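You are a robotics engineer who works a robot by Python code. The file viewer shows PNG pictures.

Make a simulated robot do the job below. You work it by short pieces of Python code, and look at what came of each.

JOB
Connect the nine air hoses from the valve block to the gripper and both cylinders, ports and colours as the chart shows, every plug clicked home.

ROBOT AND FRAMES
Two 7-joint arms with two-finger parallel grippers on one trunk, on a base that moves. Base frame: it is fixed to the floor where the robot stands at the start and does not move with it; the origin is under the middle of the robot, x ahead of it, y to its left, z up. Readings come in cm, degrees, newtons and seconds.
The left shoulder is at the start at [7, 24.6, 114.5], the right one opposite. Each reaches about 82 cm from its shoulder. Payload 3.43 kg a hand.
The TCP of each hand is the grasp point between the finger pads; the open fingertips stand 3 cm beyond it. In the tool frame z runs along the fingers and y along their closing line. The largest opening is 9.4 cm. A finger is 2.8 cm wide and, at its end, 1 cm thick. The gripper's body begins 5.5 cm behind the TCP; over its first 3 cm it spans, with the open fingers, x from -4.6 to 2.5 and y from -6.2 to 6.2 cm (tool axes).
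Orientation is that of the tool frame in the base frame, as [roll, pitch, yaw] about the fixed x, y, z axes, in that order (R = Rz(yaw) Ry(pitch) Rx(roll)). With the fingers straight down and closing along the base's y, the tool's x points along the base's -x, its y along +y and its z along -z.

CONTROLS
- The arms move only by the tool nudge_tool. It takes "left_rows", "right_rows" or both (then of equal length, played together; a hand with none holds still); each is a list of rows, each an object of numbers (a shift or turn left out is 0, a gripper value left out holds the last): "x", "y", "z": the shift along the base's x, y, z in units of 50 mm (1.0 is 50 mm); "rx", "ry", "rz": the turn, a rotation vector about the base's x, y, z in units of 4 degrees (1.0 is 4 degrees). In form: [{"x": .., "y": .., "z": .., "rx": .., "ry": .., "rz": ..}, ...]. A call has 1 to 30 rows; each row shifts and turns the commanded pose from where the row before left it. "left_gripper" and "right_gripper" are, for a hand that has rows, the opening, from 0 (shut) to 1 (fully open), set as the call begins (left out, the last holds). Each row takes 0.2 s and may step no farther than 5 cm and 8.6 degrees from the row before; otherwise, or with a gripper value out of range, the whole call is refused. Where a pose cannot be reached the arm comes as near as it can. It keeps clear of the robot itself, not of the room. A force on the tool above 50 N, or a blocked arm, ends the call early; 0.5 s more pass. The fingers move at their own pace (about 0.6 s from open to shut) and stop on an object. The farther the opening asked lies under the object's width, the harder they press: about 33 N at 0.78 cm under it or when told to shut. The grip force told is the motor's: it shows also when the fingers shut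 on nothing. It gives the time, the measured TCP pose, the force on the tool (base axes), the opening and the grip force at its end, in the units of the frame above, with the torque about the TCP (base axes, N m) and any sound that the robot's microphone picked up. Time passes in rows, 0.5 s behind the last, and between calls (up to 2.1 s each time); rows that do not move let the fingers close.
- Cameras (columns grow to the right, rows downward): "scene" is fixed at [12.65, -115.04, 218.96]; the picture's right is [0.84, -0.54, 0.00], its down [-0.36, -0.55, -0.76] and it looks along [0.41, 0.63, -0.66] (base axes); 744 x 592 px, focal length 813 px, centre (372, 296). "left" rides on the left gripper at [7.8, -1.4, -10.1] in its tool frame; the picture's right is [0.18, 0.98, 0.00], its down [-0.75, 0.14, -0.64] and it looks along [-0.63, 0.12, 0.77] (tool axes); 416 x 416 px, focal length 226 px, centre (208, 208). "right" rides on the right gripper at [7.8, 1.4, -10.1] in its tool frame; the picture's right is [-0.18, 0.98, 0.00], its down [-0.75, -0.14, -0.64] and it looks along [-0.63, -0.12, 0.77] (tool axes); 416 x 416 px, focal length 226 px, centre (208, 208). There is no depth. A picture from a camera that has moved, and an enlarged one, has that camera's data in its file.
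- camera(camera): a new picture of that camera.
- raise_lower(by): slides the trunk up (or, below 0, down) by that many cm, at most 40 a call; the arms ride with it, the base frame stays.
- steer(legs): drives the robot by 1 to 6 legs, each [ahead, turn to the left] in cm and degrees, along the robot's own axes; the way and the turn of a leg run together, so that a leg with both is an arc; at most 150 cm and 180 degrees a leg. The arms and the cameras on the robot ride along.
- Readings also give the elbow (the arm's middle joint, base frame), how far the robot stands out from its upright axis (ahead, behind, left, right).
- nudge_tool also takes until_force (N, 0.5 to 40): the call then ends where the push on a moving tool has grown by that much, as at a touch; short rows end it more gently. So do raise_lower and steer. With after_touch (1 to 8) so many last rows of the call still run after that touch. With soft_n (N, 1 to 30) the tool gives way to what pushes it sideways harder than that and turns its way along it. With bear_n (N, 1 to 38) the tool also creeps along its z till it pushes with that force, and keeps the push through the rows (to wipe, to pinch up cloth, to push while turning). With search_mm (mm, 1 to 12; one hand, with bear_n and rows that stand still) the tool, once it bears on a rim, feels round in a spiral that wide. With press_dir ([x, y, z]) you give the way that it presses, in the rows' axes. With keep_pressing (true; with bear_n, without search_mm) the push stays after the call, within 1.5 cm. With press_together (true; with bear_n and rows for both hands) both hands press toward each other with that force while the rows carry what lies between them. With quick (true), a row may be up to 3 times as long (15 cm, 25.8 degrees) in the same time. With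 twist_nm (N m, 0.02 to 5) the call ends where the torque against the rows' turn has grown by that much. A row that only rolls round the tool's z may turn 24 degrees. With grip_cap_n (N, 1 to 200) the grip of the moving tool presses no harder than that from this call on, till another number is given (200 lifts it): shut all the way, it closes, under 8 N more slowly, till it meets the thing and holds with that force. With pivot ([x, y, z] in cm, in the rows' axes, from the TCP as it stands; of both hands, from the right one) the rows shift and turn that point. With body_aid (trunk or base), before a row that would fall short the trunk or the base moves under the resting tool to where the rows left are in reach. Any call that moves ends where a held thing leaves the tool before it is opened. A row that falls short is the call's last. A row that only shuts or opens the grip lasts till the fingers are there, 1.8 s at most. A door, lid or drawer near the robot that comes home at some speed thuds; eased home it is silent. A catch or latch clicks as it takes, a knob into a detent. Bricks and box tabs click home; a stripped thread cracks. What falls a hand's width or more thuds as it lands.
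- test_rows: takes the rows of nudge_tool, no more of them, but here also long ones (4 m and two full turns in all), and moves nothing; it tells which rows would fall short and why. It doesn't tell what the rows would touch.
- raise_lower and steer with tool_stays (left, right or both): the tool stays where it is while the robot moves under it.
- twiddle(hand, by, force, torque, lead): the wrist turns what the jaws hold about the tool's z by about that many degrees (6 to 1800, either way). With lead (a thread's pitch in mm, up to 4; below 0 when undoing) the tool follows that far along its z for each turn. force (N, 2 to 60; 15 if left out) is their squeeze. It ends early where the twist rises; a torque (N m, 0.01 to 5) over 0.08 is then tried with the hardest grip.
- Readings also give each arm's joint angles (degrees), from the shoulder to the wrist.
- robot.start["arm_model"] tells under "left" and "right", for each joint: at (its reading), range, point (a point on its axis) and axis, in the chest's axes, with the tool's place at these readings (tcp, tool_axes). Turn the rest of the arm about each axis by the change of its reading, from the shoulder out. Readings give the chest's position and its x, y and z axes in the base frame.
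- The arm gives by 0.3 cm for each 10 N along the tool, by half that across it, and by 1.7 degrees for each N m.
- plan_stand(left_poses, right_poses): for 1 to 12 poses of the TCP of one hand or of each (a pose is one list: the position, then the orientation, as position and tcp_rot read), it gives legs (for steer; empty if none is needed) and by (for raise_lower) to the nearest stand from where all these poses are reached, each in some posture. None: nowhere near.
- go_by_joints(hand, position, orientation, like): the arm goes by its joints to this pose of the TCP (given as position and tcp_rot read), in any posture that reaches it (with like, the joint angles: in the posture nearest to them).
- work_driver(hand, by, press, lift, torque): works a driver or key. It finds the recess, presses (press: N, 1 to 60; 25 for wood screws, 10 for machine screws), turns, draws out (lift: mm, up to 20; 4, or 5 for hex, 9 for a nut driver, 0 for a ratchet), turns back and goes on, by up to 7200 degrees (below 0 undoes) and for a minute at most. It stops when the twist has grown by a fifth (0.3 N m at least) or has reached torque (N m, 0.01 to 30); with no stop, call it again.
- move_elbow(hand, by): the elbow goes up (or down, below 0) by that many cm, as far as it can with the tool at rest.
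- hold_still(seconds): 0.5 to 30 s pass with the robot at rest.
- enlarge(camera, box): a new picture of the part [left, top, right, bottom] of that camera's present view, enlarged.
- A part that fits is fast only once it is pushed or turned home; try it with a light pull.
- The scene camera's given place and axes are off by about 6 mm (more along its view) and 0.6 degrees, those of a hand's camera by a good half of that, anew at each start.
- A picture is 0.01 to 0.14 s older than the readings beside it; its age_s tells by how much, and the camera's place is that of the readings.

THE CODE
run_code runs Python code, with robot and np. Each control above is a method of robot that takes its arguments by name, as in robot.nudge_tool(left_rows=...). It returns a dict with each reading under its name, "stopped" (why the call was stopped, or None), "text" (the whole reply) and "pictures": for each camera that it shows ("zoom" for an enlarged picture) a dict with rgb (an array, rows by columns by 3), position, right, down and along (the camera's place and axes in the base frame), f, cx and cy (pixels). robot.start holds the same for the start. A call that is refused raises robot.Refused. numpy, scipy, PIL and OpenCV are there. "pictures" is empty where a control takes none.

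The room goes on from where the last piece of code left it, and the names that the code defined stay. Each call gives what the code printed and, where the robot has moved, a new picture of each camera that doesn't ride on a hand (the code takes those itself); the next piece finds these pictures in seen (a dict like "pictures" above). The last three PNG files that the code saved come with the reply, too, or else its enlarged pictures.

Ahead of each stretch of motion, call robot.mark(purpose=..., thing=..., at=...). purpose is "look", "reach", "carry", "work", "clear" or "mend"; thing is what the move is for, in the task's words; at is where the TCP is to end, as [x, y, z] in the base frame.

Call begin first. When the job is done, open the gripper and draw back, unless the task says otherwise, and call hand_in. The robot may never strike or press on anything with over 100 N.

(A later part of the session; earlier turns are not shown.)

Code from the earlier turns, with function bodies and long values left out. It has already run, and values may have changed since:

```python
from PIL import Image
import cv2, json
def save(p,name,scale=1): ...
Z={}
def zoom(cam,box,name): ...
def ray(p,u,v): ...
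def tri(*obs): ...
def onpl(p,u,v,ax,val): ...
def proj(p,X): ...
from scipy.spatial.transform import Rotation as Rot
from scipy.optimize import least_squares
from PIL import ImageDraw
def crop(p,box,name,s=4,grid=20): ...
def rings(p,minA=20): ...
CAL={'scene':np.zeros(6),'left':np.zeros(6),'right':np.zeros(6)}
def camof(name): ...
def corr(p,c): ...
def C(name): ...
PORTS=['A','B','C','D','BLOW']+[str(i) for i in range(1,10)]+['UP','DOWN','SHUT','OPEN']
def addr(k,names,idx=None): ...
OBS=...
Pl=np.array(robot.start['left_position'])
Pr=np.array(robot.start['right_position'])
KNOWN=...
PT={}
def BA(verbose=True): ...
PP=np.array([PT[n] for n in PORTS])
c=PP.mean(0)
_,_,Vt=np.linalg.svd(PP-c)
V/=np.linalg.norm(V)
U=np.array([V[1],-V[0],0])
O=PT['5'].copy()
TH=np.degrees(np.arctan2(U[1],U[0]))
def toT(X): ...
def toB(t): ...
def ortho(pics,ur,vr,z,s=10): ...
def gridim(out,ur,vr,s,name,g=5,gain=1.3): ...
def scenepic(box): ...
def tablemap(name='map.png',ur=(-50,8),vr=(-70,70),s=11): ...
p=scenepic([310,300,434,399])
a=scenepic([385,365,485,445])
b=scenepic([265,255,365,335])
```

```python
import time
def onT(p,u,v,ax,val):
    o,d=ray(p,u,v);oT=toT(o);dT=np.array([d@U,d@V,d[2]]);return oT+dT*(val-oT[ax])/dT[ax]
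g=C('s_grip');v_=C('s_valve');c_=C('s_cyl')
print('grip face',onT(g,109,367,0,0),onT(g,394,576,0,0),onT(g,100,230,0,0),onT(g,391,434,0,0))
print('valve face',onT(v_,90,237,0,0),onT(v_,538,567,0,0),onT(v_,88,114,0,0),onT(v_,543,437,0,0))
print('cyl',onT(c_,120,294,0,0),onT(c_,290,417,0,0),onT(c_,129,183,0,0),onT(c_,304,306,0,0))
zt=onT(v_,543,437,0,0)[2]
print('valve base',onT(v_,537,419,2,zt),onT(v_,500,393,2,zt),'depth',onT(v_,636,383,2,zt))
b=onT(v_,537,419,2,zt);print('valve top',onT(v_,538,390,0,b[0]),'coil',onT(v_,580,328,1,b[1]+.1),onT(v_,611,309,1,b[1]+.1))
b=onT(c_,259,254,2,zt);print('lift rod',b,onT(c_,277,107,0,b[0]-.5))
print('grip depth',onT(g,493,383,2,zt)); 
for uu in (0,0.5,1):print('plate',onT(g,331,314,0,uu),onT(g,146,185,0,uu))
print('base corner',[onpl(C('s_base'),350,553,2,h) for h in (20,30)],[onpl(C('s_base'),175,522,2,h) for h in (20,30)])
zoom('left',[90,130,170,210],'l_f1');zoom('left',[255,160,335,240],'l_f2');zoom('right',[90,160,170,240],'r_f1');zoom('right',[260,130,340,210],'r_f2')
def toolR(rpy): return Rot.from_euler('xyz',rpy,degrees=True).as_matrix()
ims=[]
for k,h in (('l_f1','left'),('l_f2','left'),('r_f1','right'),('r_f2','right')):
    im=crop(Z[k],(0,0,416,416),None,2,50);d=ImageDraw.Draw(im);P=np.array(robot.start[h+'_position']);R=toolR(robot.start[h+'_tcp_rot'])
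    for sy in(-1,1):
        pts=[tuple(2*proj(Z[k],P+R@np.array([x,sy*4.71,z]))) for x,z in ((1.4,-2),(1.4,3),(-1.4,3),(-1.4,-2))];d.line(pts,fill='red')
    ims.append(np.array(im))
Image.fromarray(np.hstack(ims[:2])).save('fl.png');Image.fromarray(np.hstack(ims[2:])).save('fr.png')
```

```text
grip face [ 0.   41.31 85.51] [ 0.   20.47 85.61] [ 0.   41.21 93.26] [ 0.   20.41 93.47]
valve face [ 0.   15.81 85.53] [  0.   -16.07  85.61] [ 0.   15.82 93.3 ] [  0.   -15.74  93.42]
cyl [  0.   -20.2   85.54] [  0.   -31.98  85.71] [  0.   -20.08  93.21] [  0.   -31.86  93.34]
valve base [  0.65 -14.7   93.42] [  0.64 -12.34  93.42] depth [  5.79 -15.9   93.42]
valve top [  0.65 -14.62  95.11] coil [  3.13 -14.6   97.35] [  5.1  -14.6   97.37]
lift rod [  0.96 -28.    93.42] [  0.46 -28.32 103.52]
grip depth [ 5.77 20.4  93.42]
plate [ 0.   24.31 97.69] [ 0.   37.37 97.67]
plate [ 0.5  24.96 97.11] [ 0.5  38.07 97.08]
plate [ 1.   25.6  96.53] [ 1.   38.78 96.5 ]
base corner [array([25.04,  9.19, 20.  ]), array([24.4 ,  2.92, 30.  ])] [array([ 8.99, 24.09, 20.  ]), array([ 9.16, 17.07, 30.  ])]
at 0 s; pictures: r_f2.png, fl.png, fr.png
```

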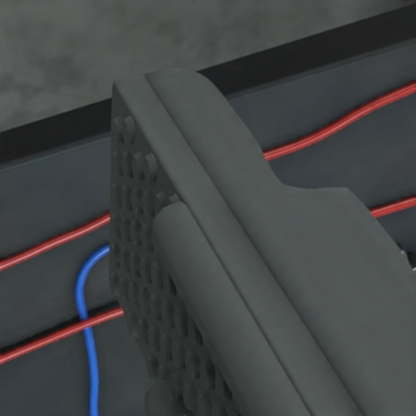

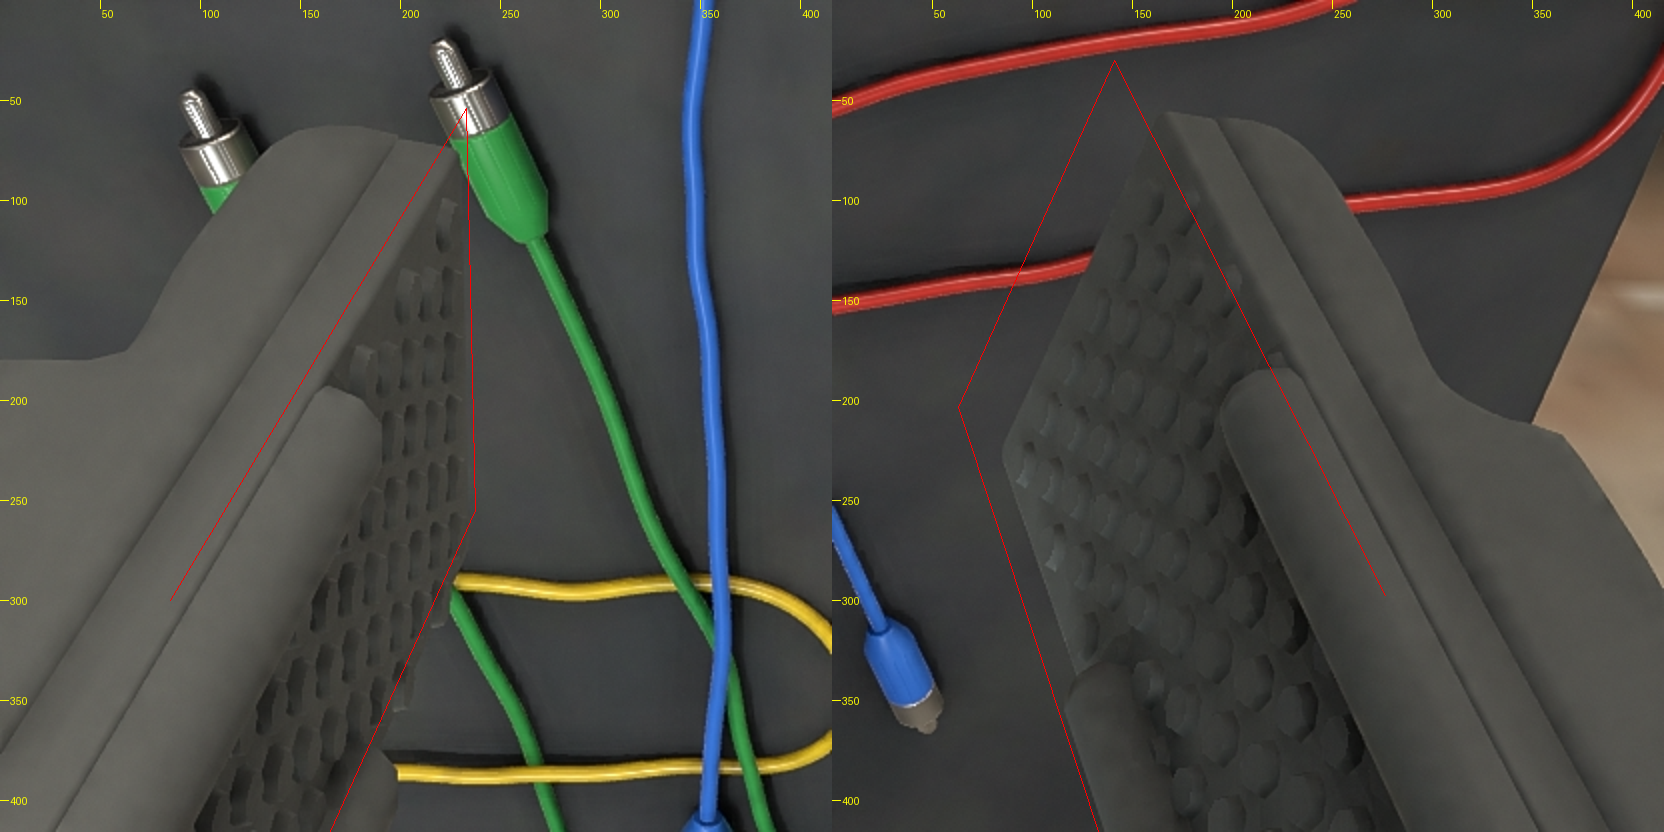

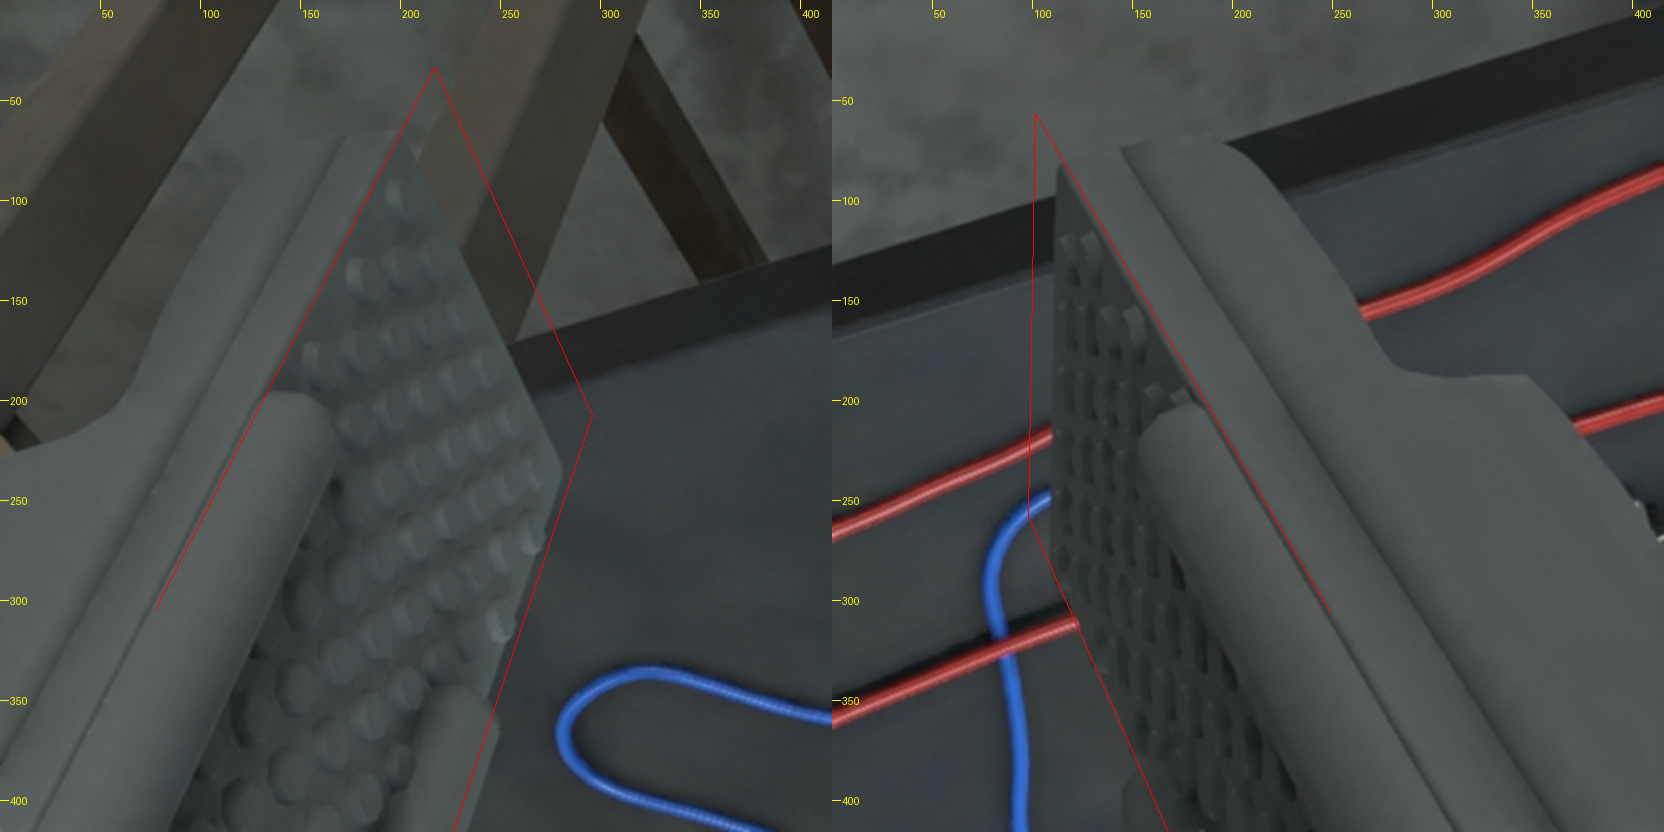

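```python
AM=robot.start['arm_model']
def skew(a): return np.array([[0,-a[2],a[1]],[a[2],0,-a[0]],[-a[1],a[0],0]])
for h in AM:
    m=AM[h];m['A']=np.array(m['axis'],float);m['A']/=np.linalg.norm(m['A'],axis=1)[:,None];m['P']=np.array(m['point'],float);m['K']=[skew(a) for a in m['A']];m['lim']=np.array(m['range'],float)
def fk(h,q,full=False):
    m=AM[h];R=np.eye(3);t=np.zeros(3);ax=[];pt=[]
    for i in range(7):
        ax.append(R@m['A'][i]);pt.append(R@m['P'][i]+t)
        th=np.radians(q[i]-m['at'][i]);K=m['K'][i];Ri=np.eye(3)+np.sin(th)*K+(1-np.cos(th))*K@K
        t=t+R@(m['P'][i]-Ri@m['P'][i]);R=R@Ri
    p=R@np.array(m['tcp'])+t;Rt=R@np.array(m['tool_axes']).T
    if full: return p,Rt,np.array(ax),np.array(pt)
    return p,Rt
def ik(h,p,R,q0,it=60,center=0.0):
    q=np.array(q0,float);lim=AM[h]['lim']
    for k in range(it):
        pc,Rc,ax,pt=fk(h,q,True);e=np.concatenate([p-pc,20*Rot.from_matrix(R@Rc.T).as_rotvec()])
        J=np.vstack([np.cross(ax,pc-pt).T,20*ax.T])
        Ji=J.T@np.linalg.inv(J@J.T+1.0*np.eye(6));dq=np.degrees(Ji@e)
        mg=25.;g=np.clip(lim[:,0]+mg-q,0,None)-np.clip(q-lim[:,1]+mg,0,None)
        if k<it-10: dq+=(np.eye(7)-Ji@J)@(g*center)
        s=np.abs(dq).max()
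        if s>15:dq*=15/s
        q=np.clip(q+dq,lim[:,0]+1,lim[:,1]-1)
        if s<.02:break
    pc,Rc=fk(h,q);return q,np.linalg.norm(p-pc)+20*np.linalg.norm(Rot.from_matrix(R@Rc.T).as_rotvec())
for h in AM:
    p,R,ax,pt=fk(h,np.zeros(7),True);print(h,p,'\n',R,'\n',ax,'\n',pt)
TILT=18.
def gR(head,tilt=None):
    """tool axes (T frame) for a plug with that heading"""
    tilt=TILT if tilt is None else tilt
    return Rot.from_euler('z',head,degrees=True).as_matrix()@Rot.from_euler('y',-tilt,degrees=True).as_matrix()@np.diag([-1.,1,-1])
RT=np.array([U,V,[0,0,1]]).T
def rpy(R): return Rot.from_matrix(R).as_euler('xyz',degrees=True)
print(gR(0))
def pose(t,head,tilt=None): return [float(x) for x in np.concatenate([toB(t),rpy(RT@gR(head,tilt))])]
for L,Rr in [([pose([-3,39,91],0),pose([-3,0,91],0)],[pose([-3,-43.5,91],0),pose([-3,0,91],0)]),
             ([pose([-3,39,91],0),pose([-3,-10,91],0),pose([-30,12.7,88],-167)],[pose([-3,-43.5,91],0),pose([-3,10,91],0),pose([-35.7,-17,88],-82)])]:
    r=robot.plan_stand(left_poses=L,right_poses=Rr);print({k:v for k,v in r.items() if k!='pictures'})
print(toT([0,0,0]))
```

```text
left [  7.    24.63 -81.38] 
 [[-1.  0.  0.]
 [ 0.  1.  0.]
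 [-0.  0. -1.]] 
 [[ 0.   -1.    0.  ]
 [ 1.    0.    0.  ]
 [-0.    0.    1.  ]
 [ 0.    1.   -0.  ]
 [-0.   -0.    1.  ]
 [-0.   -0.87  0.5 ]
 [-0.   -0.    1.  ]] 
 [[  6.99  17.7    0.01]
 [  6.99  24.62   0.01]
 [  7.    24.62  -8.67]
 [  4.03  24.62 -28.94]
 [  7.    24.62 -39.64]
 [  7.    24.62 -62.38]
 [  7.    24.62 -67.88]]
right [  7.   -24.65 -81.39] 
 [[-1.  0.  0.]
 [ 0.  1. -0.]
 [-0. -0. -1.]] 
 [[ 0.   -1.    0.  ]
 [-1.    0.   -0.  ]
 [ 0.   -0.   -1.  ]
 [ 0.    1.   -0.  ]
 [ 0.   -0.   -1.  ]
 [ 0.   -0.87 -0.5 ]
 [ 0.   -0.   -1.  ]] 
 [[  6.99 -17.71   0.01]
 [  6.99 -24.63   0.01]
 [  7.   -24.63  -8.68]
 [  4.03 -24.64 -28.94]
 [  7.   -24.64 -39.65]
 [  7.   -24.65 -62.39]
 [  7.   -24.65 -67.89]]
[[-0.95  0.    0.31]
 [ 0.    1.    0.  ]
 [-0.31  0.   -0.95]]
{'stopped': None, 'text': 'legs: [[45.0, 0.0]]\nby: 0.0', 'legs': [[45.0, 0.0]], 'by': 0.0}
{'stopped': None, 'text': 'legs: [[45.0, 0.0]]\nby: 10.0', 'legs': [[45.0, 0.0]], 'by': 10.0}
[-98.73   6.08   0.  ]
at 0 s; pictures: scene
```

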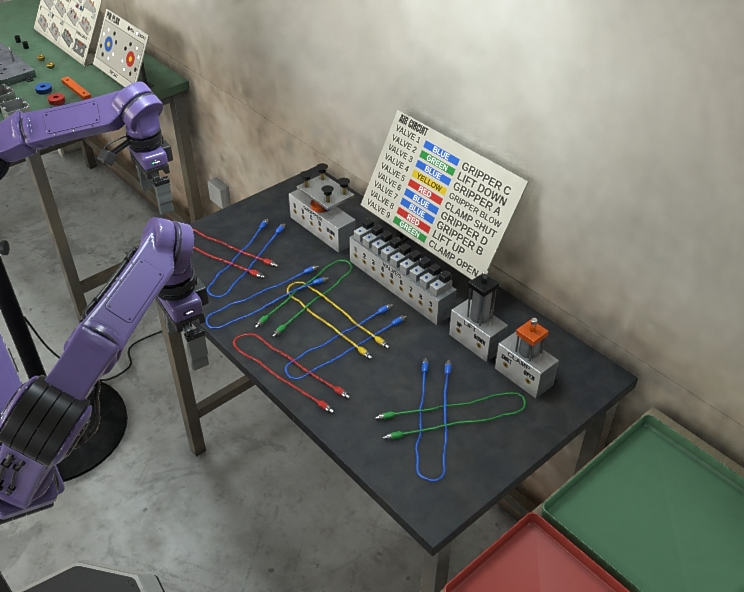

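```python
for uu in (5,10,15,20,25,30):
    r=robot.plan_stand(left_poses=[pose([uu,24,91],0)],right_poses=[pose([uu,-24,91],0)]);print(uu,r['text'].replace('\n',' '))
def tochest(t,R,st):
    # st: u,v,heading,z of the chest in T
    Rc=Rot.from_euler('z',st[2],degrees=True).as_matrix();return Rc.T@(np.array(t,float)-[st[0],st[1],st[3]]),Rc.T@R
def track(h,q,a,b,st,n=8):
    worst=0
    for s in np.linspace(0,1,n+1)[1:]:
        x=np.array(a)*(1-s)+np.array(b)*s;q,e=ik(h,*tochest(x[:3],gR(x[3],x[4]),st),q,it=30,center=.15);worst=max(worst,e)
    return q,worst
st=[-60,0,0,124]
for h,sg in (('left',1),('right',-1)):
    for br in (0,1):
        q0=np.array(AM[h]['at']);
        if br: 
            best=None
            for q5 in range(-150,151,60):
                for q7 in range(-150,151,60):
                    qq=q0.copy();qq[4:]=[q5,-q0[5],q7];qq,e=ik(h,np.array(AM[h]['tcp']),np.diag([-1.,1,-1]),qq,center=.1)
                    if e<.1 and qq[5]*q0[5]<0: best=qq
            q0=best
        print(h,br,q0)
        p=AM[h]['tcp'];a=[p[0]+st[0],p[1]+st[1],p[2]+st[3],0,0]
        b=[-15,sg*15,93,0,18];q1,e=track(h,q0,a,b,st);print('  mid',q1,round(e,2))
        for vv in (39,24,10,0,-10,-23):
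            q,e=track(h,q1,b,[-3,sg*vv,91,0,18],st);print('  port',sg*vv,q,round(e,2))
        for hd in (-170,-130,-90,-45,45,90,130,170):
            q,e=track(h,q1,b,[-25,sg*15,88,hd,18],st);print('  head',hd,q,round(e,2))
```

```text
5 legs: [[0.0, 9.5], [45.62, 0.0], [0.0, -9.5]] by: 0.0
10 legs: [[52.5, 0.0]] by: 0.0
15 legs: [[0.0, -7.1], [60.47, 0.0], [0.0, 7.1]] by: 0.0
20 legs: [[60.0, 0.0], [0.0, 15.0]] by: 0.0
25 legs: [[60.0, 0.0], [0.0, 15.0]] by: 0.0
30 legs: [[60.0, 0.0], [0.0, 15.0]] by: 0.0
left 0 [144.    43.08  54.95  80.2   79.33 128.21 163.12]
  mid [ 13.11  24.77 146.   121.45 -27.83 129.44 171.  ] 3.63
  port 39 [ 30.55  53.68 146.    89.    27.26  89.32 171.  ] 10.95
  port 24 [ 28.85  31.98 146.    95.25  -1.22 107.29 171.  ] 6.43
  port 10 [ 29.93   7.99 146.    88.83 -25.83 116.4  171.  ] 2.98
  port 0 [ 31.43 -10.06 146.    76.72 -39.3  114.42 171.  ] 3.75
  port -10 [ 39.21 -22.   146.    54.83 -43.05 105.36 171.  ] 8.94
  port -23 [ 63.43 -22.   146.    14.59 -23.43  89.09 171.  ] 33.91
  head -170 [ 54.65  49.42  98.13 113.83  45.61 105.22  39.92] 0.19
  head -130 [ 41.97  55.87 110.26 119.3   46.66  93.91  79.52] 0.4
  head -90 [ 29.18  60.29 119.88 126.83  38.77  83.43 124.12] 1.08
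  head -45 [  4.11  51.08 140.29 133.55   8.44  94.28 163.16] 2.74
  head 45 [-28.   -20.83 146.   130.11 -80.65 114.07 171.  ] 17.7
  head 90 [  -7.64   -8.86  146.    117.67 -121.79  163.    171.  ] 17.38
  head 130 [  -4.96  -22.    146.     94.92 -163.    163.    171.  ] 34.85
  head 170 [ 35.91  41.27 118.78 112.66  15.88 132.81   3.19] 49.87
left 1 [ 163.99    1.78   -5.36   80.2    30.93 -100.79   25.54]
  mid [138.26 -17.64   9.78 121.32  -5.64   3.04  24.22] 0.0
  port 39 [122.56  26.36   0.11  88.99 -20.55 -17.94   3.19] 0.0
  port 24 [122.86   2.04   2.6   95.12 -14.39 -11.8   18.76] 0.0
  port 10 [120.82 -12.01  12.73  88.78 -30.62 -19.62  53.82] 0.01
  port 0 [110.94  -9.85  31.36  76.64 -53.83 -40.24  81.57] 0.75
  port -10 [ 92.83 -13.94  53.55  55.34 -66.32 -64.38  89.63] 2.31
  port -23 [ 68.98 -22.    76.57   3.   -80.82 -76.69  67.03] 33.46
  head -170 [105.87  33.78  40.32 113.83 -54.39 -60.26 -93.37] 0.0
  head -130 [112.78  35.66  30.8  119.3  -58.09 -39.55 -65.09] 0.0
  head -90 [124.99  14.79  12.58 126.83 -57.93  -1.08 -36.07] 0.0
  head -45 [127.49  -0.6   10.62 133.53 -15.18  23.1  -35.66] 0.0
  head 45 [121.88   0.6   26.51 128.12  59.61  46.53 -25.38] 1.74
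  head 90 [130.37 -22.    18.25 119.66 -39.05 -25.64 170.06] 7.42
  head 130 [128.64 -22.    12.8  114.02   0.24 -32.22 171.  ] 5.46
  head 170 [127.76 -22.     4.43 112.74  39.08 -38.35 171.  ] 5.32
right 0 [ 169.6    32.18   42.44  105.06    4.45 -109.05   78.55]
  mid [111.71  37.3   43.72 121.31 -97.55 -60.47 107.38] 0.0
  port -39 [107.64  56.96  40.57  88.99 -76.88 -46.86  43.93] 0.0
  port -24 [105.05  40.77  44.89  95.11 -85.34 -50.72  72.34] 0.0
  port -10 [100.35  21.28  51.47  88.76 -83.15 -57.09  88.35] 0.0
  port 0 [ 95.9    5.96  56.14  76.62 -78.29 -62.55  92.95] 0.0
  port 10 [ 85.7   -9.94  66.24  55.3  -78.12 -72.96  92.27] 0.0
  port 23 [ 70.15 -22.    82.57   3.   -87.   -75.95  67.46] 33.24
  head -170 [127.76 -22.     4.42 112.72  39.08 -38.38 171.  ] 1.82
  head -130 [128.63 -22.    12.81 113.99   0.21 -32.26 171.  ] 0.66
  head -90 [130.36 -22.    18.27 119.63 -39.08 -25.7  170.11] 1.27
  head -45 [ 93.93  34.86  51.11 128.11 -96.96 -88.83 171.  ] 0.9
  head 45 [ 107.79   45.85   33.6   133.52 -121.58  -45.88   71.11] 0.0
  head 90 [112.64  43.02  29.84 126.81 -90.06 -31.9   -6.14] 0.0
  head 130 [103.72  45.02  41.99 119.27 -65.92 -51.22 -57.27] 0.0
  head 170 [ 98.2   39.91  49.49 113.81 -59.09 -69.21 -88.01] 0.0
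right 1 [ 147.75   43.89   69.51  105.     89.49  126.19 -166.67]
  mid [ 104.28   42.51   51.76  121.32   44.75   67.91 -111.05] 0.0
  port -39 [ 106.19   57.85   42.82   89.     77.12   48.05 -160.87] 0.0
  port -24 [  99.64   44.27   52.72   95.12   62.32   56.14 -137.15] 0.0
  port -10 [  95.02   24.72   58.93   88.78   59.19   63.26 -125.28] 0.0
  port 0 [  91.28    8.68   62.76   76.64   60.01   68.11 -123.43] 0.0
  port 10 [  84.35   -9.36   68.54   55.33   58.25   74.47 -129.07] 0.0
  port 23 [  70.02  -22.     81.97    3.     50.94   75.99 -155.31] 33.23
  head -170 [ 68.71  45.87  82.67 112.65  50.92 102.16  26.2 ] 0.0
  head -130 [ 77.86  39.23  71.77 114.01  45.74 104.77  -5.01] 0.0
  head -90 [ 85.28  35.38  62.28 119.65  38.76 101.23 -31.87] 0.0
  head -45 [ 91.99  36.1   52.9  128.12  29.15  90.74 -60.42] 0.0
  head 45 [ 104.63   48.9    36.93  133.52   34.35   48.71 -137.1 ] 0.0
  head 90 [ 125.36   13.1    11.87  126.81   55.39   -1.03 -148.42] 0.0
  head 130 [ 106.34   42.94   38.83  119.66   89.6    47.92 -171.  ] 32.27
  head 170 [ 103.47   35.62   43.52  114.47   87.42   63.74 -171.  ] 46.39
at 0 s; pictures: scene
```

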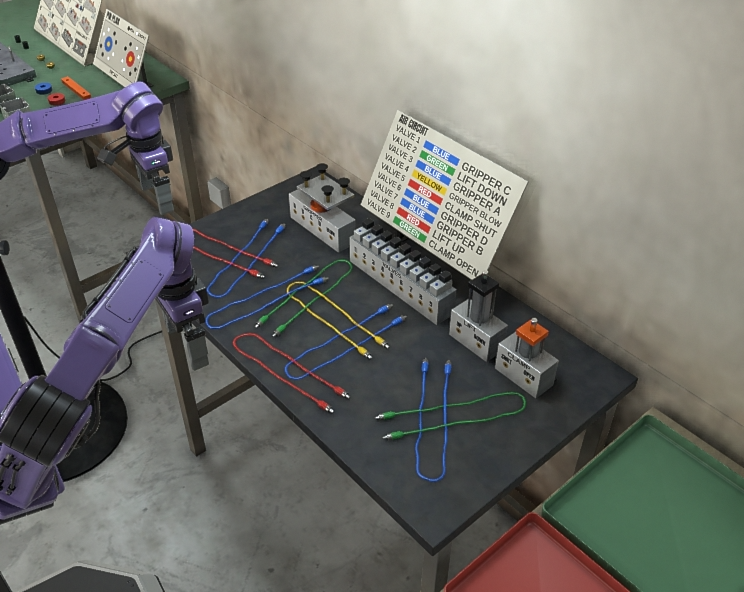

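```python
LAST=dict(robot.start)
def curpose(h,r=None):
    r=r or LAST;return np.array(r[h+'_position'],float),toolR(r[h+'_tcp_rot'])
def rows_from(p,R,poses):
    rows=[]
    for p2,R2 in poses:
        d=(p2-p)/5;w=np.degrees(Rot.from_matrix(R2@R.T).as_rotvec())/4
        rows.append(dict(x=float(d[0]),y=float(d[1]),z=float(d[2]),rx=float(w[0]),ry=float(w[1]),rz=float(w[2])));p,R=p2,R2
    return rows
MY=np.diag([1.,-1,1])
def simtest(h,way,st,via='right'):
    cp=np.array(LAST['chest position']);CA=np.array(LAST['chest axes']).T;poses=[]
    for w in way:
        p,R=tochest(w[:3],gR(w[3],w[4] if len(w)>4 else None),st)
        if h!=via: p=MY@p;R=MY@R@MY
        poses.append((cp+CA@p,CA@R))
    r=robot.test_rows(**{via+'_rows':rows_from(*curpose(via),poses)});return r
st=[-55,-1,-8.8,122]
t0=time.time()
r=simtest('right',[[-15,-20,98,0],[-30.5,-16.5,94,-82],[-30.5,-16.5,88,-82],[-8,0,93,0],[-3,0,91,0]],st);print({k:v for k,v in r.items() if k!='pictures'},time.time()-t0)
r=simtest('left',[[-15,20,98,0],[-16,28,88,-75],[-8,-10,93,0],[-3,-22.7,91,0],[-8,-27,93,42],[-8,-27,88,42]],st);print({k:v for k,v in r.items() if k!='pictures'},time.time()-t0)
```

```text
{'stopped': None, 'text': "right hand would fall short: row 2, 3, 4 (row 2: the arm would meet the robot's body; short by 2.1 cm and 10.0 degrees; another posture of the arm reaches the last pose; with body_aid the robot looks for a place from which the rows are in reach)", 'right hand would fall short': "row 2, 3, 4 (row 2: the arm would meet the robot's body; short by 2.1 cm and 10.0 degrees; another posture of the arm reaches the last pose; with body_aid the robot looks for a place from which the rows are in reach)"} 0.40657711029052734
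{'stopped': None, 'text': 'right hand would fall short: row 1, 2, 5, 6 (row 1: joint 4 at its end (1 is at the shoulder); short by 6.1 cm and 4.0 degrees; no clear posture reaches the last pose from here; it does with the tool turned by [29.0, -2.0, 7.0] degrees about the base axes; with body_aid the robot looks for a place from which the rows are in reach)', 'right hand would fall short': 'row 1, 2, 5, 6 (row 1: joint 4 at its end (1 is at the shoulder); short by 6.1 cm and 4.0 degrees; no clear posture reaches the last pose from here; it does with the tool turned by [29.0, -2.0, 7.0] degrees about the base axes; with body_aid the robot looks for a place from which the rows are in reach)'} 1.283736228942871
at 0 s; pictures: scene
```

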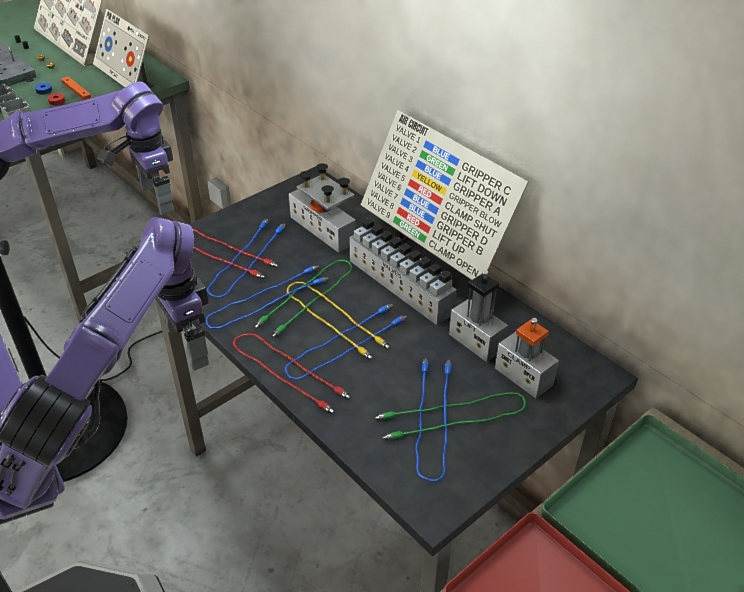

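```python
import re
PV={n:toT(PT[n])[1] for n in PORTS}
def way(u,v,hd,port,tilt=18):
    a=np.radians(hd);tu,tv=u-.7*np.cos(a),v-.7*np.sin(a)
    w=[[tu,tv,95,hd/2,tilt],[tu,tv,95,hd,tilt],[tu,tv,88.2,hd,tilt],[tu,tv,95,hd,tilt]]
    return w+[[(tu-8)/2,(tv+PV[port])/2,96,hd/2,tilt],[-7,PV[port],93,0,tilt],[-2.7,PV[port],90.8,0,tilt]]
TASKS=[('B2b','left',-11,15,-8,'1'),('B2a','left',-10,20,0,'C'),('Yu','left',-13.7,-11,-90,'BLOW'),('Yl','left',-19,-11,-90,'4'),('B3l','left',-5.5,-3.3,0,'B'),('B3r','left',-5.7,-8.5,0,'7'),
('B4l','right',-11.5,-23,42,'6'),('G2r','right',-30,-33,152,'OPEN'),('G2l','right',-27.5,-28,152,'9'),('B4r','left',-8,-27,42,'D'),('G1l','left',-30,12.7,-167,'2'),('G1r','right',-29,7.3,193,'DOWN'),('G1r','left',-29,7.3,-167,'DOWN'),
('R2u','left',-30.5,-16.5,-82,'5'),('R2u','right',-30.5,-16.5,-82,'5'),('R2l','right',-35.7,-17.3,-82,'SHUT'),('R2l','left',-35.7,-17.3,-82,'8'),('R2u','left',-30.5,-16.5,-82,'UP'),('R1a','left',-16,28,-75,'8'),('R1b','left',-21,27,-75,'UP'),('R1b','left',-21,27,-75,'SHUT'),('B1b','left',-5,39,30,'3'),('B1a','left',-7,44,30,'A')]
def short(t):
    m=re.search(r'(row [\d, ]+) \((row \d+: [^;]*); ([^;]*);',t)
    return ' | '.join(m.groups()) if m else t[:60]
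def evalstand(st,tasks=TASKS):
    print('STAND',st)
    for n,h,u,v,hd,port in tasks:
        t=simtest(h,way(u,v,hd,port),st)['text']
        if 'fall short' in t: print('  ',n,h,port,short(t))
for st in ([-58,-10,-8.8,125],[-58,-10,0,125],[-62,-3,-20,125]): evalstand(st)
```

```text
STAND [-58, -10, -8.8, 125]
   G1l left 2 row 1, 2, 3 | row 1: joint 4 at its end (1 is at the shoulder) | short by 22.1 cm and 40.0 degrees
   G1r right DOWN row 2, 3, 4 | row 2: the arm would meet the robot's body | short by 0.0 cm and 18.0 degrees
   G1r left DOWN row 1, 2 | row 1: joint 4 at its end (1 is at the shoulder) | short by 19.8 cm and 37.0 degrees
   R2u right 5 row 1, 2, 3, 4, 5, 7 | row 1: the arm would meet the robot's body | short by 2.4 cm and 2.0 degrees
   R2l right SHUT row 1, 2, 3, 4, 5 | row 1: the arm would meet the robot's body | short by 3.4 cm and 3.0 degrees
   R2l left 8 row 1, 2, 3, 4 | row 1: the arm would meet the robot's body | short by 7.6 cm and 6.0 degrees
   R1b left SHUT row 6, 7 | row 6: the arm would meet the robot's body | short by 2.6 cm and 3.0 degrees
STAND [-58, -10, 0, 125]
   G2r right OPEN row 1, 2 | row 1: joint 4 at its end (1 is at the shoulder) | short by 17.9 cm and 34.0 degrees
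   G2l right 9 row 1 | row 1: joint 4 at its end (1 is at the shoulder) | short by 12.7 cm and 25.0 degrees
   B4r left D row 2, 3, 4 | row 2: the arm would meet the robot's body | short by 0.1 cm and 21.0 degrees
   G1l left 2 row 1, 2 | row 1: joint 4 at its end (1 is at the shoulder) | short by 17.1 cm and 36.0 degrees
   G1r left DOWN row 1, 2, 6, 7 | row 1: joint 4 at its end (1 is at the shoulder) | short by 14.5 cm and 31.0 degrees
   R2u right 5 row 1, 2, 3, 4, 5 | row 1: the arm would meet the robot's body | short by 1.7 cm and 2.0 degrees
   R2l right SHUT row 1, 2, 3, 4, 5 | row 1: joint 4 at its end (1 is at the shoulder) | short by 16.7 cm and 18.0 degrees
   R2l left 8 row 1, 2 | row 1: the arm would meet the robot's body | short by 8.4 cm and 7.0 degrees
   R1b left SHUT row 6, 7 | row 6: joint 2 at its end (1 is at the shoulder) | short by 7.2 cm and 8.0 degrees
STAND [-62, -3, -20, 125]
   B4l right 6 row 7 | row 7: the arm would meet the robot's body | short by 3.1 cm and 0.0 degrees
   B4r left D row 3 | row 3: the arm would meet the robot's body | short by 3.0 cm and 0.0 degrees
   G1l left 2 row 1, 2, 3, 4 | row 1: joint 4 at its end (1 is at the shoulder) | short by 22.0 cm and 34.0 degrees
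   G1r right DOWN row 2, 3, 4, 5 | row 2: the arm would meet the robot's body | short by 0.0 cm and 26.0 degrees
   G1r left DOWN row 1, 2, 7 | row 1: joint 4 at its end (1 is at the shoulder) | short by 18.9 cm and 31.0 degrees
   R2u right 5 row 2, 3, 4, 6, 7 | row 2: the arm would meet the robot's body | short by 0.0 cm and 4.0 degrees
   R2l right SHUT row 2, 3, 4 | row 2: the arm would meet the robot's body | short by 0.0 cm and 26.0 degrees
   R1b left UP row 1, 2 | row 1: joint 4 at its end (1 is at the shoulder) | short by 23.1 cm and 12.0 degrees
   R1b left SHUT row 1, 2, 6, 7 | row 1: joint 4 at its end (1 is at the shoulder) | short by 23.1 cm and 12.0 degrees
at 0 s; pictures: scene
```

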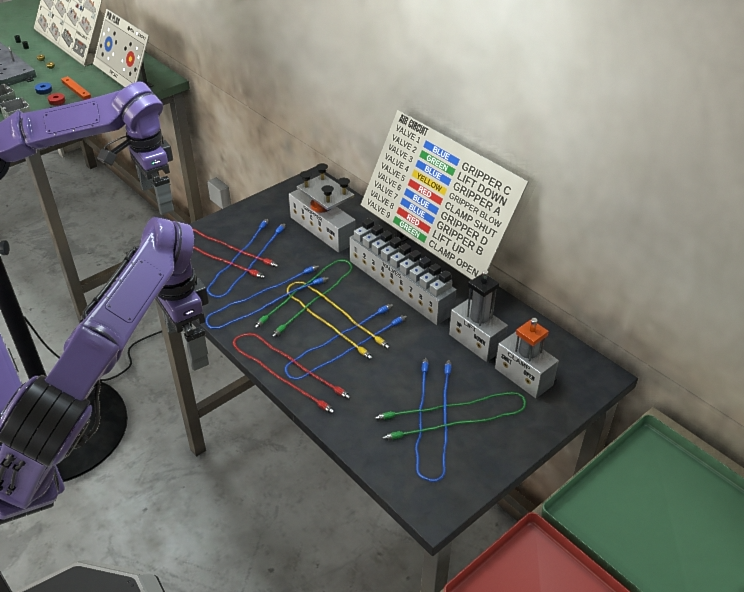

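```python
def upd(r):
    for k,v in r.items():
        if k not in('pictures','text'): LAST[k]=v
    return r
def fl(a): return [float(x) for x in a]
def mark(purpose,thing,t): robot.mark(purpose=purpose,thing=thing,at=fl(np.round(toB(t),1)))
def headtilt(R):
    Rt=RT.T@R;y=Rt[:,1];hd=np.degrees(np.arctan2(-y[0],y[1]));f=np.array([np.cos(np.radians(hd)),np.sin(np.radians(hd)),0])
    return hd,np.degrees(np.arctan2(Rt[:,2]@f,-Rt[2,2])),np.degrees(np.arcsin(y[2]))
def show(r,hs=('left','right')):
    for h in hs:
        p,R=curpose(h);print(h,'T',toT(p),'hd/tilt/roll',np.array(headtilt(R)),'F',RT.T@np.array(LAST[h+'_ft_force']),'w',LAST[h+'_gripper_width'],'g',LAST[h+'_grasp_force'],'q',np.round(LAST[h+'_joint angles']))
    extra={k:v for k,v in r.items() if k not in robot.start and k not in('pictures','text')}
    print('stopped:',r['stopped'],'clock',r.get('clock'),extra)
ST=[-59,-10,-9,124.5]
mark('reach','blue hose plug',[-12,18,104])
r=upd(robot.raise_lower(by=10));print(r['text'])
p,R=tochest([-13,19,104],gR(0),ST)
q,e=ik('left',p,R,[110,35,42,115,-90,-55,80]);print(q,e)
cp=np.array(LAST['chest position']);CA=np.array(LAST['chest axes']).T
r=upd(robot.go_by_joints(hand='left',position=fl(cp+CA@p),orientation=fl(rpy(CA@R)),like=fl(q)));show(r);print(cp+CA@p,LAST['left_position'],LAST['chest position'],LAST['stands out'])
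```

```text
clock: 1.9
left_position: [51.29, 29.15, 131.75]
left_tcp_rot: [-180.0, 0.0, -180.0]
left_ft_force: [0.2, -0.6, 0.2]
left_moment: [-0.01, 0.0, -0.04]
left_gripper_width: 9.42
left_grasp_force: 0.1
left_joint angles: [144.2, 42.9, 54.8, 79.9, 79.4, 128.4, 162.9]
left_elbow: [21.61, 42.27, 141.81]
right_position: [39.1, -16.37, 132.69]
right_tcp_rot: [-180.0, 0.1, -179.9]
right_ft_force: [0.2, 0.3, -0.1]
right_moment: [-0.02, -0.01, -0.03]
right_gripper_width: 9.39
right_grasp_force: 0.0
right_joint angles: [169.8, 31.9, 42.2, 104.8, 4.8, -109.2, 78.4]
right_elbow: [13.55, -38.27, 149.39]
trunk travel left (down, up): [-82.5, 1.5]
robot x, y, heading: [0.18, -0.01, 0.2]
stands out: [56.4, 27.2, 50.4, 46.0]
chest position: [0.09, 0.03, 124.39]
chest axes: [[1.0, 0.0, -0.0005], [0.0, 1.0, -0.0001], [0.0005, 0.0001, 1.0]]
[ 155.36  103.64   23.71  134.19  -81.06 -102.7    78.66] 1.4557876404925977e-05
left T [-52.69  35.29 103.82] hd/tilt/roll [ 0.28 18.   -0.29] F [-0.56  0.29 -0.5 ] w 9.42 g 0.0 q [150. 101.  28. 134. -82. -99.  78.]
right T [-62.65 -16.09 132.74] hd/tilt/roll [-8.73  0.1  -0.  ] F [-0.67 -0.4   0.3 ] w 9.39 g 0.1 q [ 170.   32.   42.  105.    4. -109.   78.]
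stopped: None clock 6.9 {}
[ 40.98  35.87 103.87] [41.01, 35.93, 103.82] [-0.01, -0.05, 124.56] [44.3, 27.2, 60.6, 46.1]
at 7 s; pictures: scene
```

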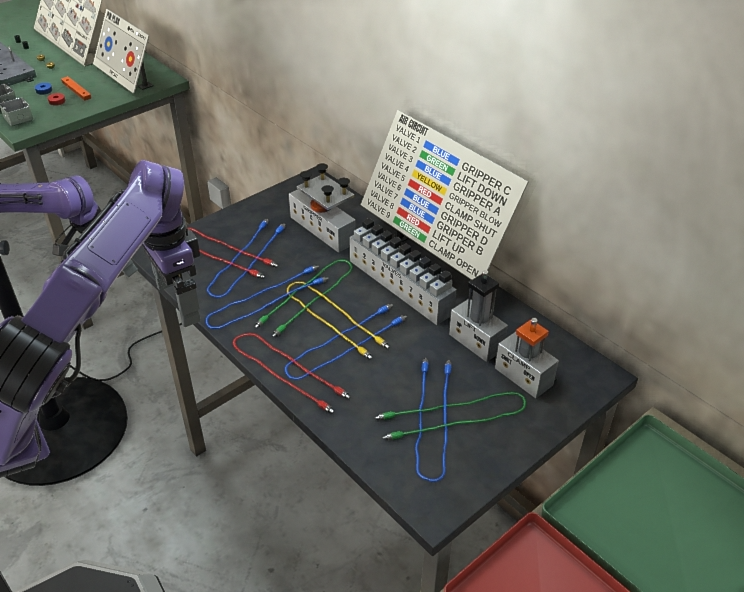

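```python
PL={'R1a':(-15.8,28,-75,'red'),'R1b':(-21,26.7,-75,'red'),'B1a':(-7,44,30,'blue'),'B1b':(-5,39,28,'blue'),'B2a':(-10,20,0,'blue'),'B2b':(-11,15,-8,'blue'),
'G1l':(-30,12.7,-165,'green'),'G1r':(-29,7.3,-168,'green'),'Yu':(-13.7,-11,-90,'yellow'),'Yl':(-19,-11,-90,'yellow'),'B3l':(-5.5,-3.3,0,'blue'),'B3r':(-5.7,-8.5,0,'blue'),
'R2u':(-30.5,-16.5,-82,'red'),'R2l':(-35.7,-17.3,-82,'red'),'B4l':(-11.5,-23,42,'blue'),'B4r':(-8,-27,42,'blue'),'G2l':(-27.5,-28,152,'green'),'G2r':(-30,-33,155,'green')}
def look(cam,t,name=None,fac=6):
    """enlarged picture of that camera centred on table-frame point t"""
    f=robot.camera(camera=cam)['pictures'][cam];H,W=f['rgb'].shape[:2];c=proj(corr(f,CAL[cam]),toB(t));w,h=W/fac,H/fac
    x0=int(np.clip(round(c[0]-w/2),0,W-np.ceil(w)));y0=int(np.clip(round(c[1]-h/2),0,H-np.ceil(h)))
    z=robot.enlarge(camera=cam,box=[x0,y0,x0+int(np.ceil(w)),y0+int(np.ceil(h))])['pictures']['zoom'];z['cam']=cam
    if name: Z[name]=z
    return z
for n in ['R1a','B1a','B2a','G1l','Yu','B3l','R2u','B4l','G2l']: look('scene',[PL[n][0],PL[n][1]-2.5,86.3],'s0_'+n)
look('left',[0,31,88.7],'l1_g',4);look('left',[0,5,88.7],'l1_v',4)
f=robot.camera(camera='left')['pictures']['left'];Z['l1_full']=f;save(f,'l.png',2)
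Image.fromarray(np.hstack([Z['l1_g']['rgb'],Z['l1_v']['rgb']]).astype(np.uint8)).resize((1664,832),Image.LANCZOS).save('l2.png')
save(Z['s0_B2a'],'s.png')
print(rings(Z['l1_g']),rings(Z['l1_v']))
```

```text
[(104.1, 185.7, 5.7, 16.5, np.False_), (169.7, 193.7, 5.6, 15.2, np.False_), (220.8, 199.9, 4.8, 15.2, np.False_), (271.3, 205.5, 4.0, 13.6, np.False_), (320.8, 211.4, 3.8, 12.7, np.False_)] [(19.9, 183.0, 14.2, 24.1, np.False_), (74.4, 55.5, 9.5, 198.4, np.True_), (126.2, 6.5, 9.6, 193.2, np.True_), (188.8, 11.9, 5.4, 9.9, np.False_)]
at 7 s; pictures: l.png, l2.png, s.png
```

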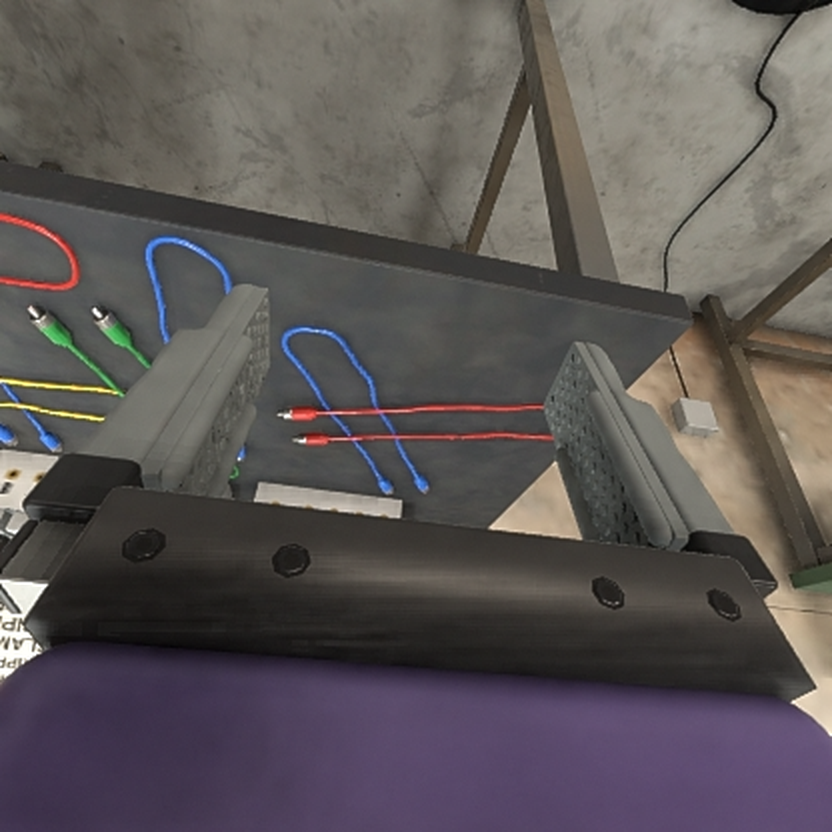

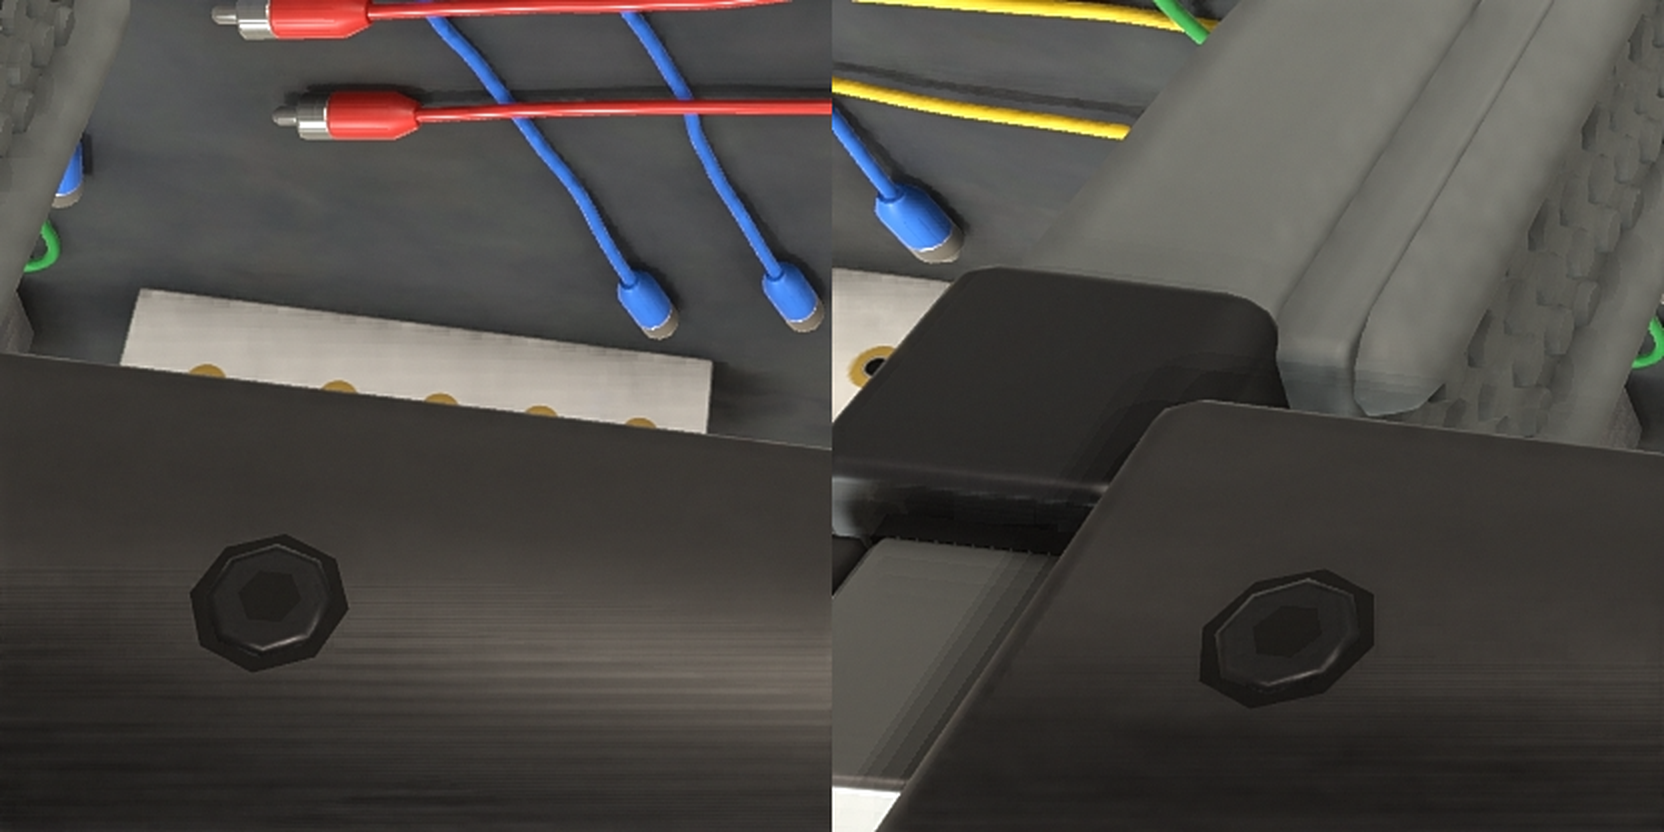

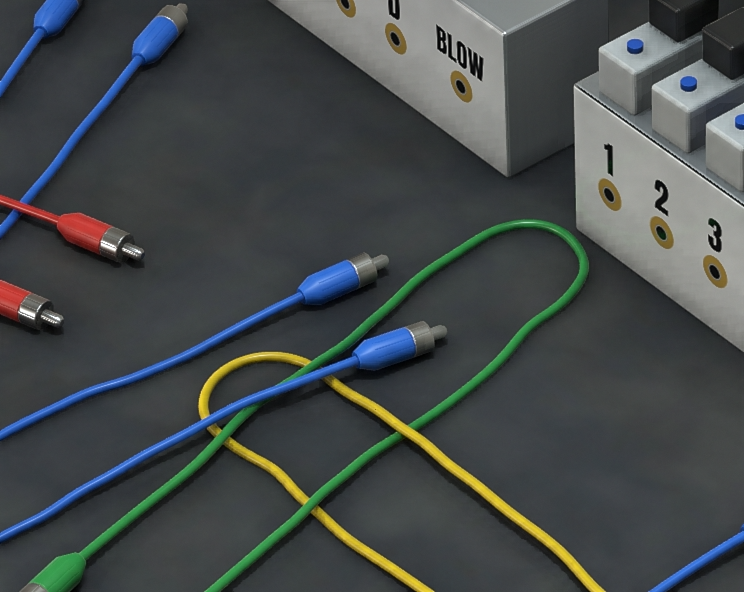

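```python
mark('reach','blue hose plug',[-13,19,104])
r=upd(robot.steer(legs=[[21.5,-26.7],[21.5,26.4]]));show(r);print(toT(LAST['chest position']),LAST['robot x, y, heading'],LAST['stands out'])
f=robot.camera(camera='left')['pictures']['left'];Z['l2_full']=f;save(f,'l.png',2)
f=robot.camera(camera='right')['pictures']['right'];Z['r2_full']=f;save(f,'r.png',2)
```

```text
left T [-12.94  18.74 103.99] hd/tilt/roll [ 0.03 17.9   0.19] F [ 0.11 -0.62 -0.1 ] w 9.42 g 0.0 q [150. 101.  28. 134. -82. -99.  78.]
right T [-23.07 -32.59 132.55] hd/tilt/roll [-9.03  0.1   0.  ] F [ 0.84 -0.43  0.2 ] w 9.39 g 0.1 q [ 170.   32.   42.  105.    4. -109.   78.]
stopped: None clock 10.8 {}
[-59.18 -10.14 124.65] [41.65, -10.0, -0.3] [44.3, 27.2, 60.6, 46.1]
at 11 s; pictures: scene, l.png, r.png
```

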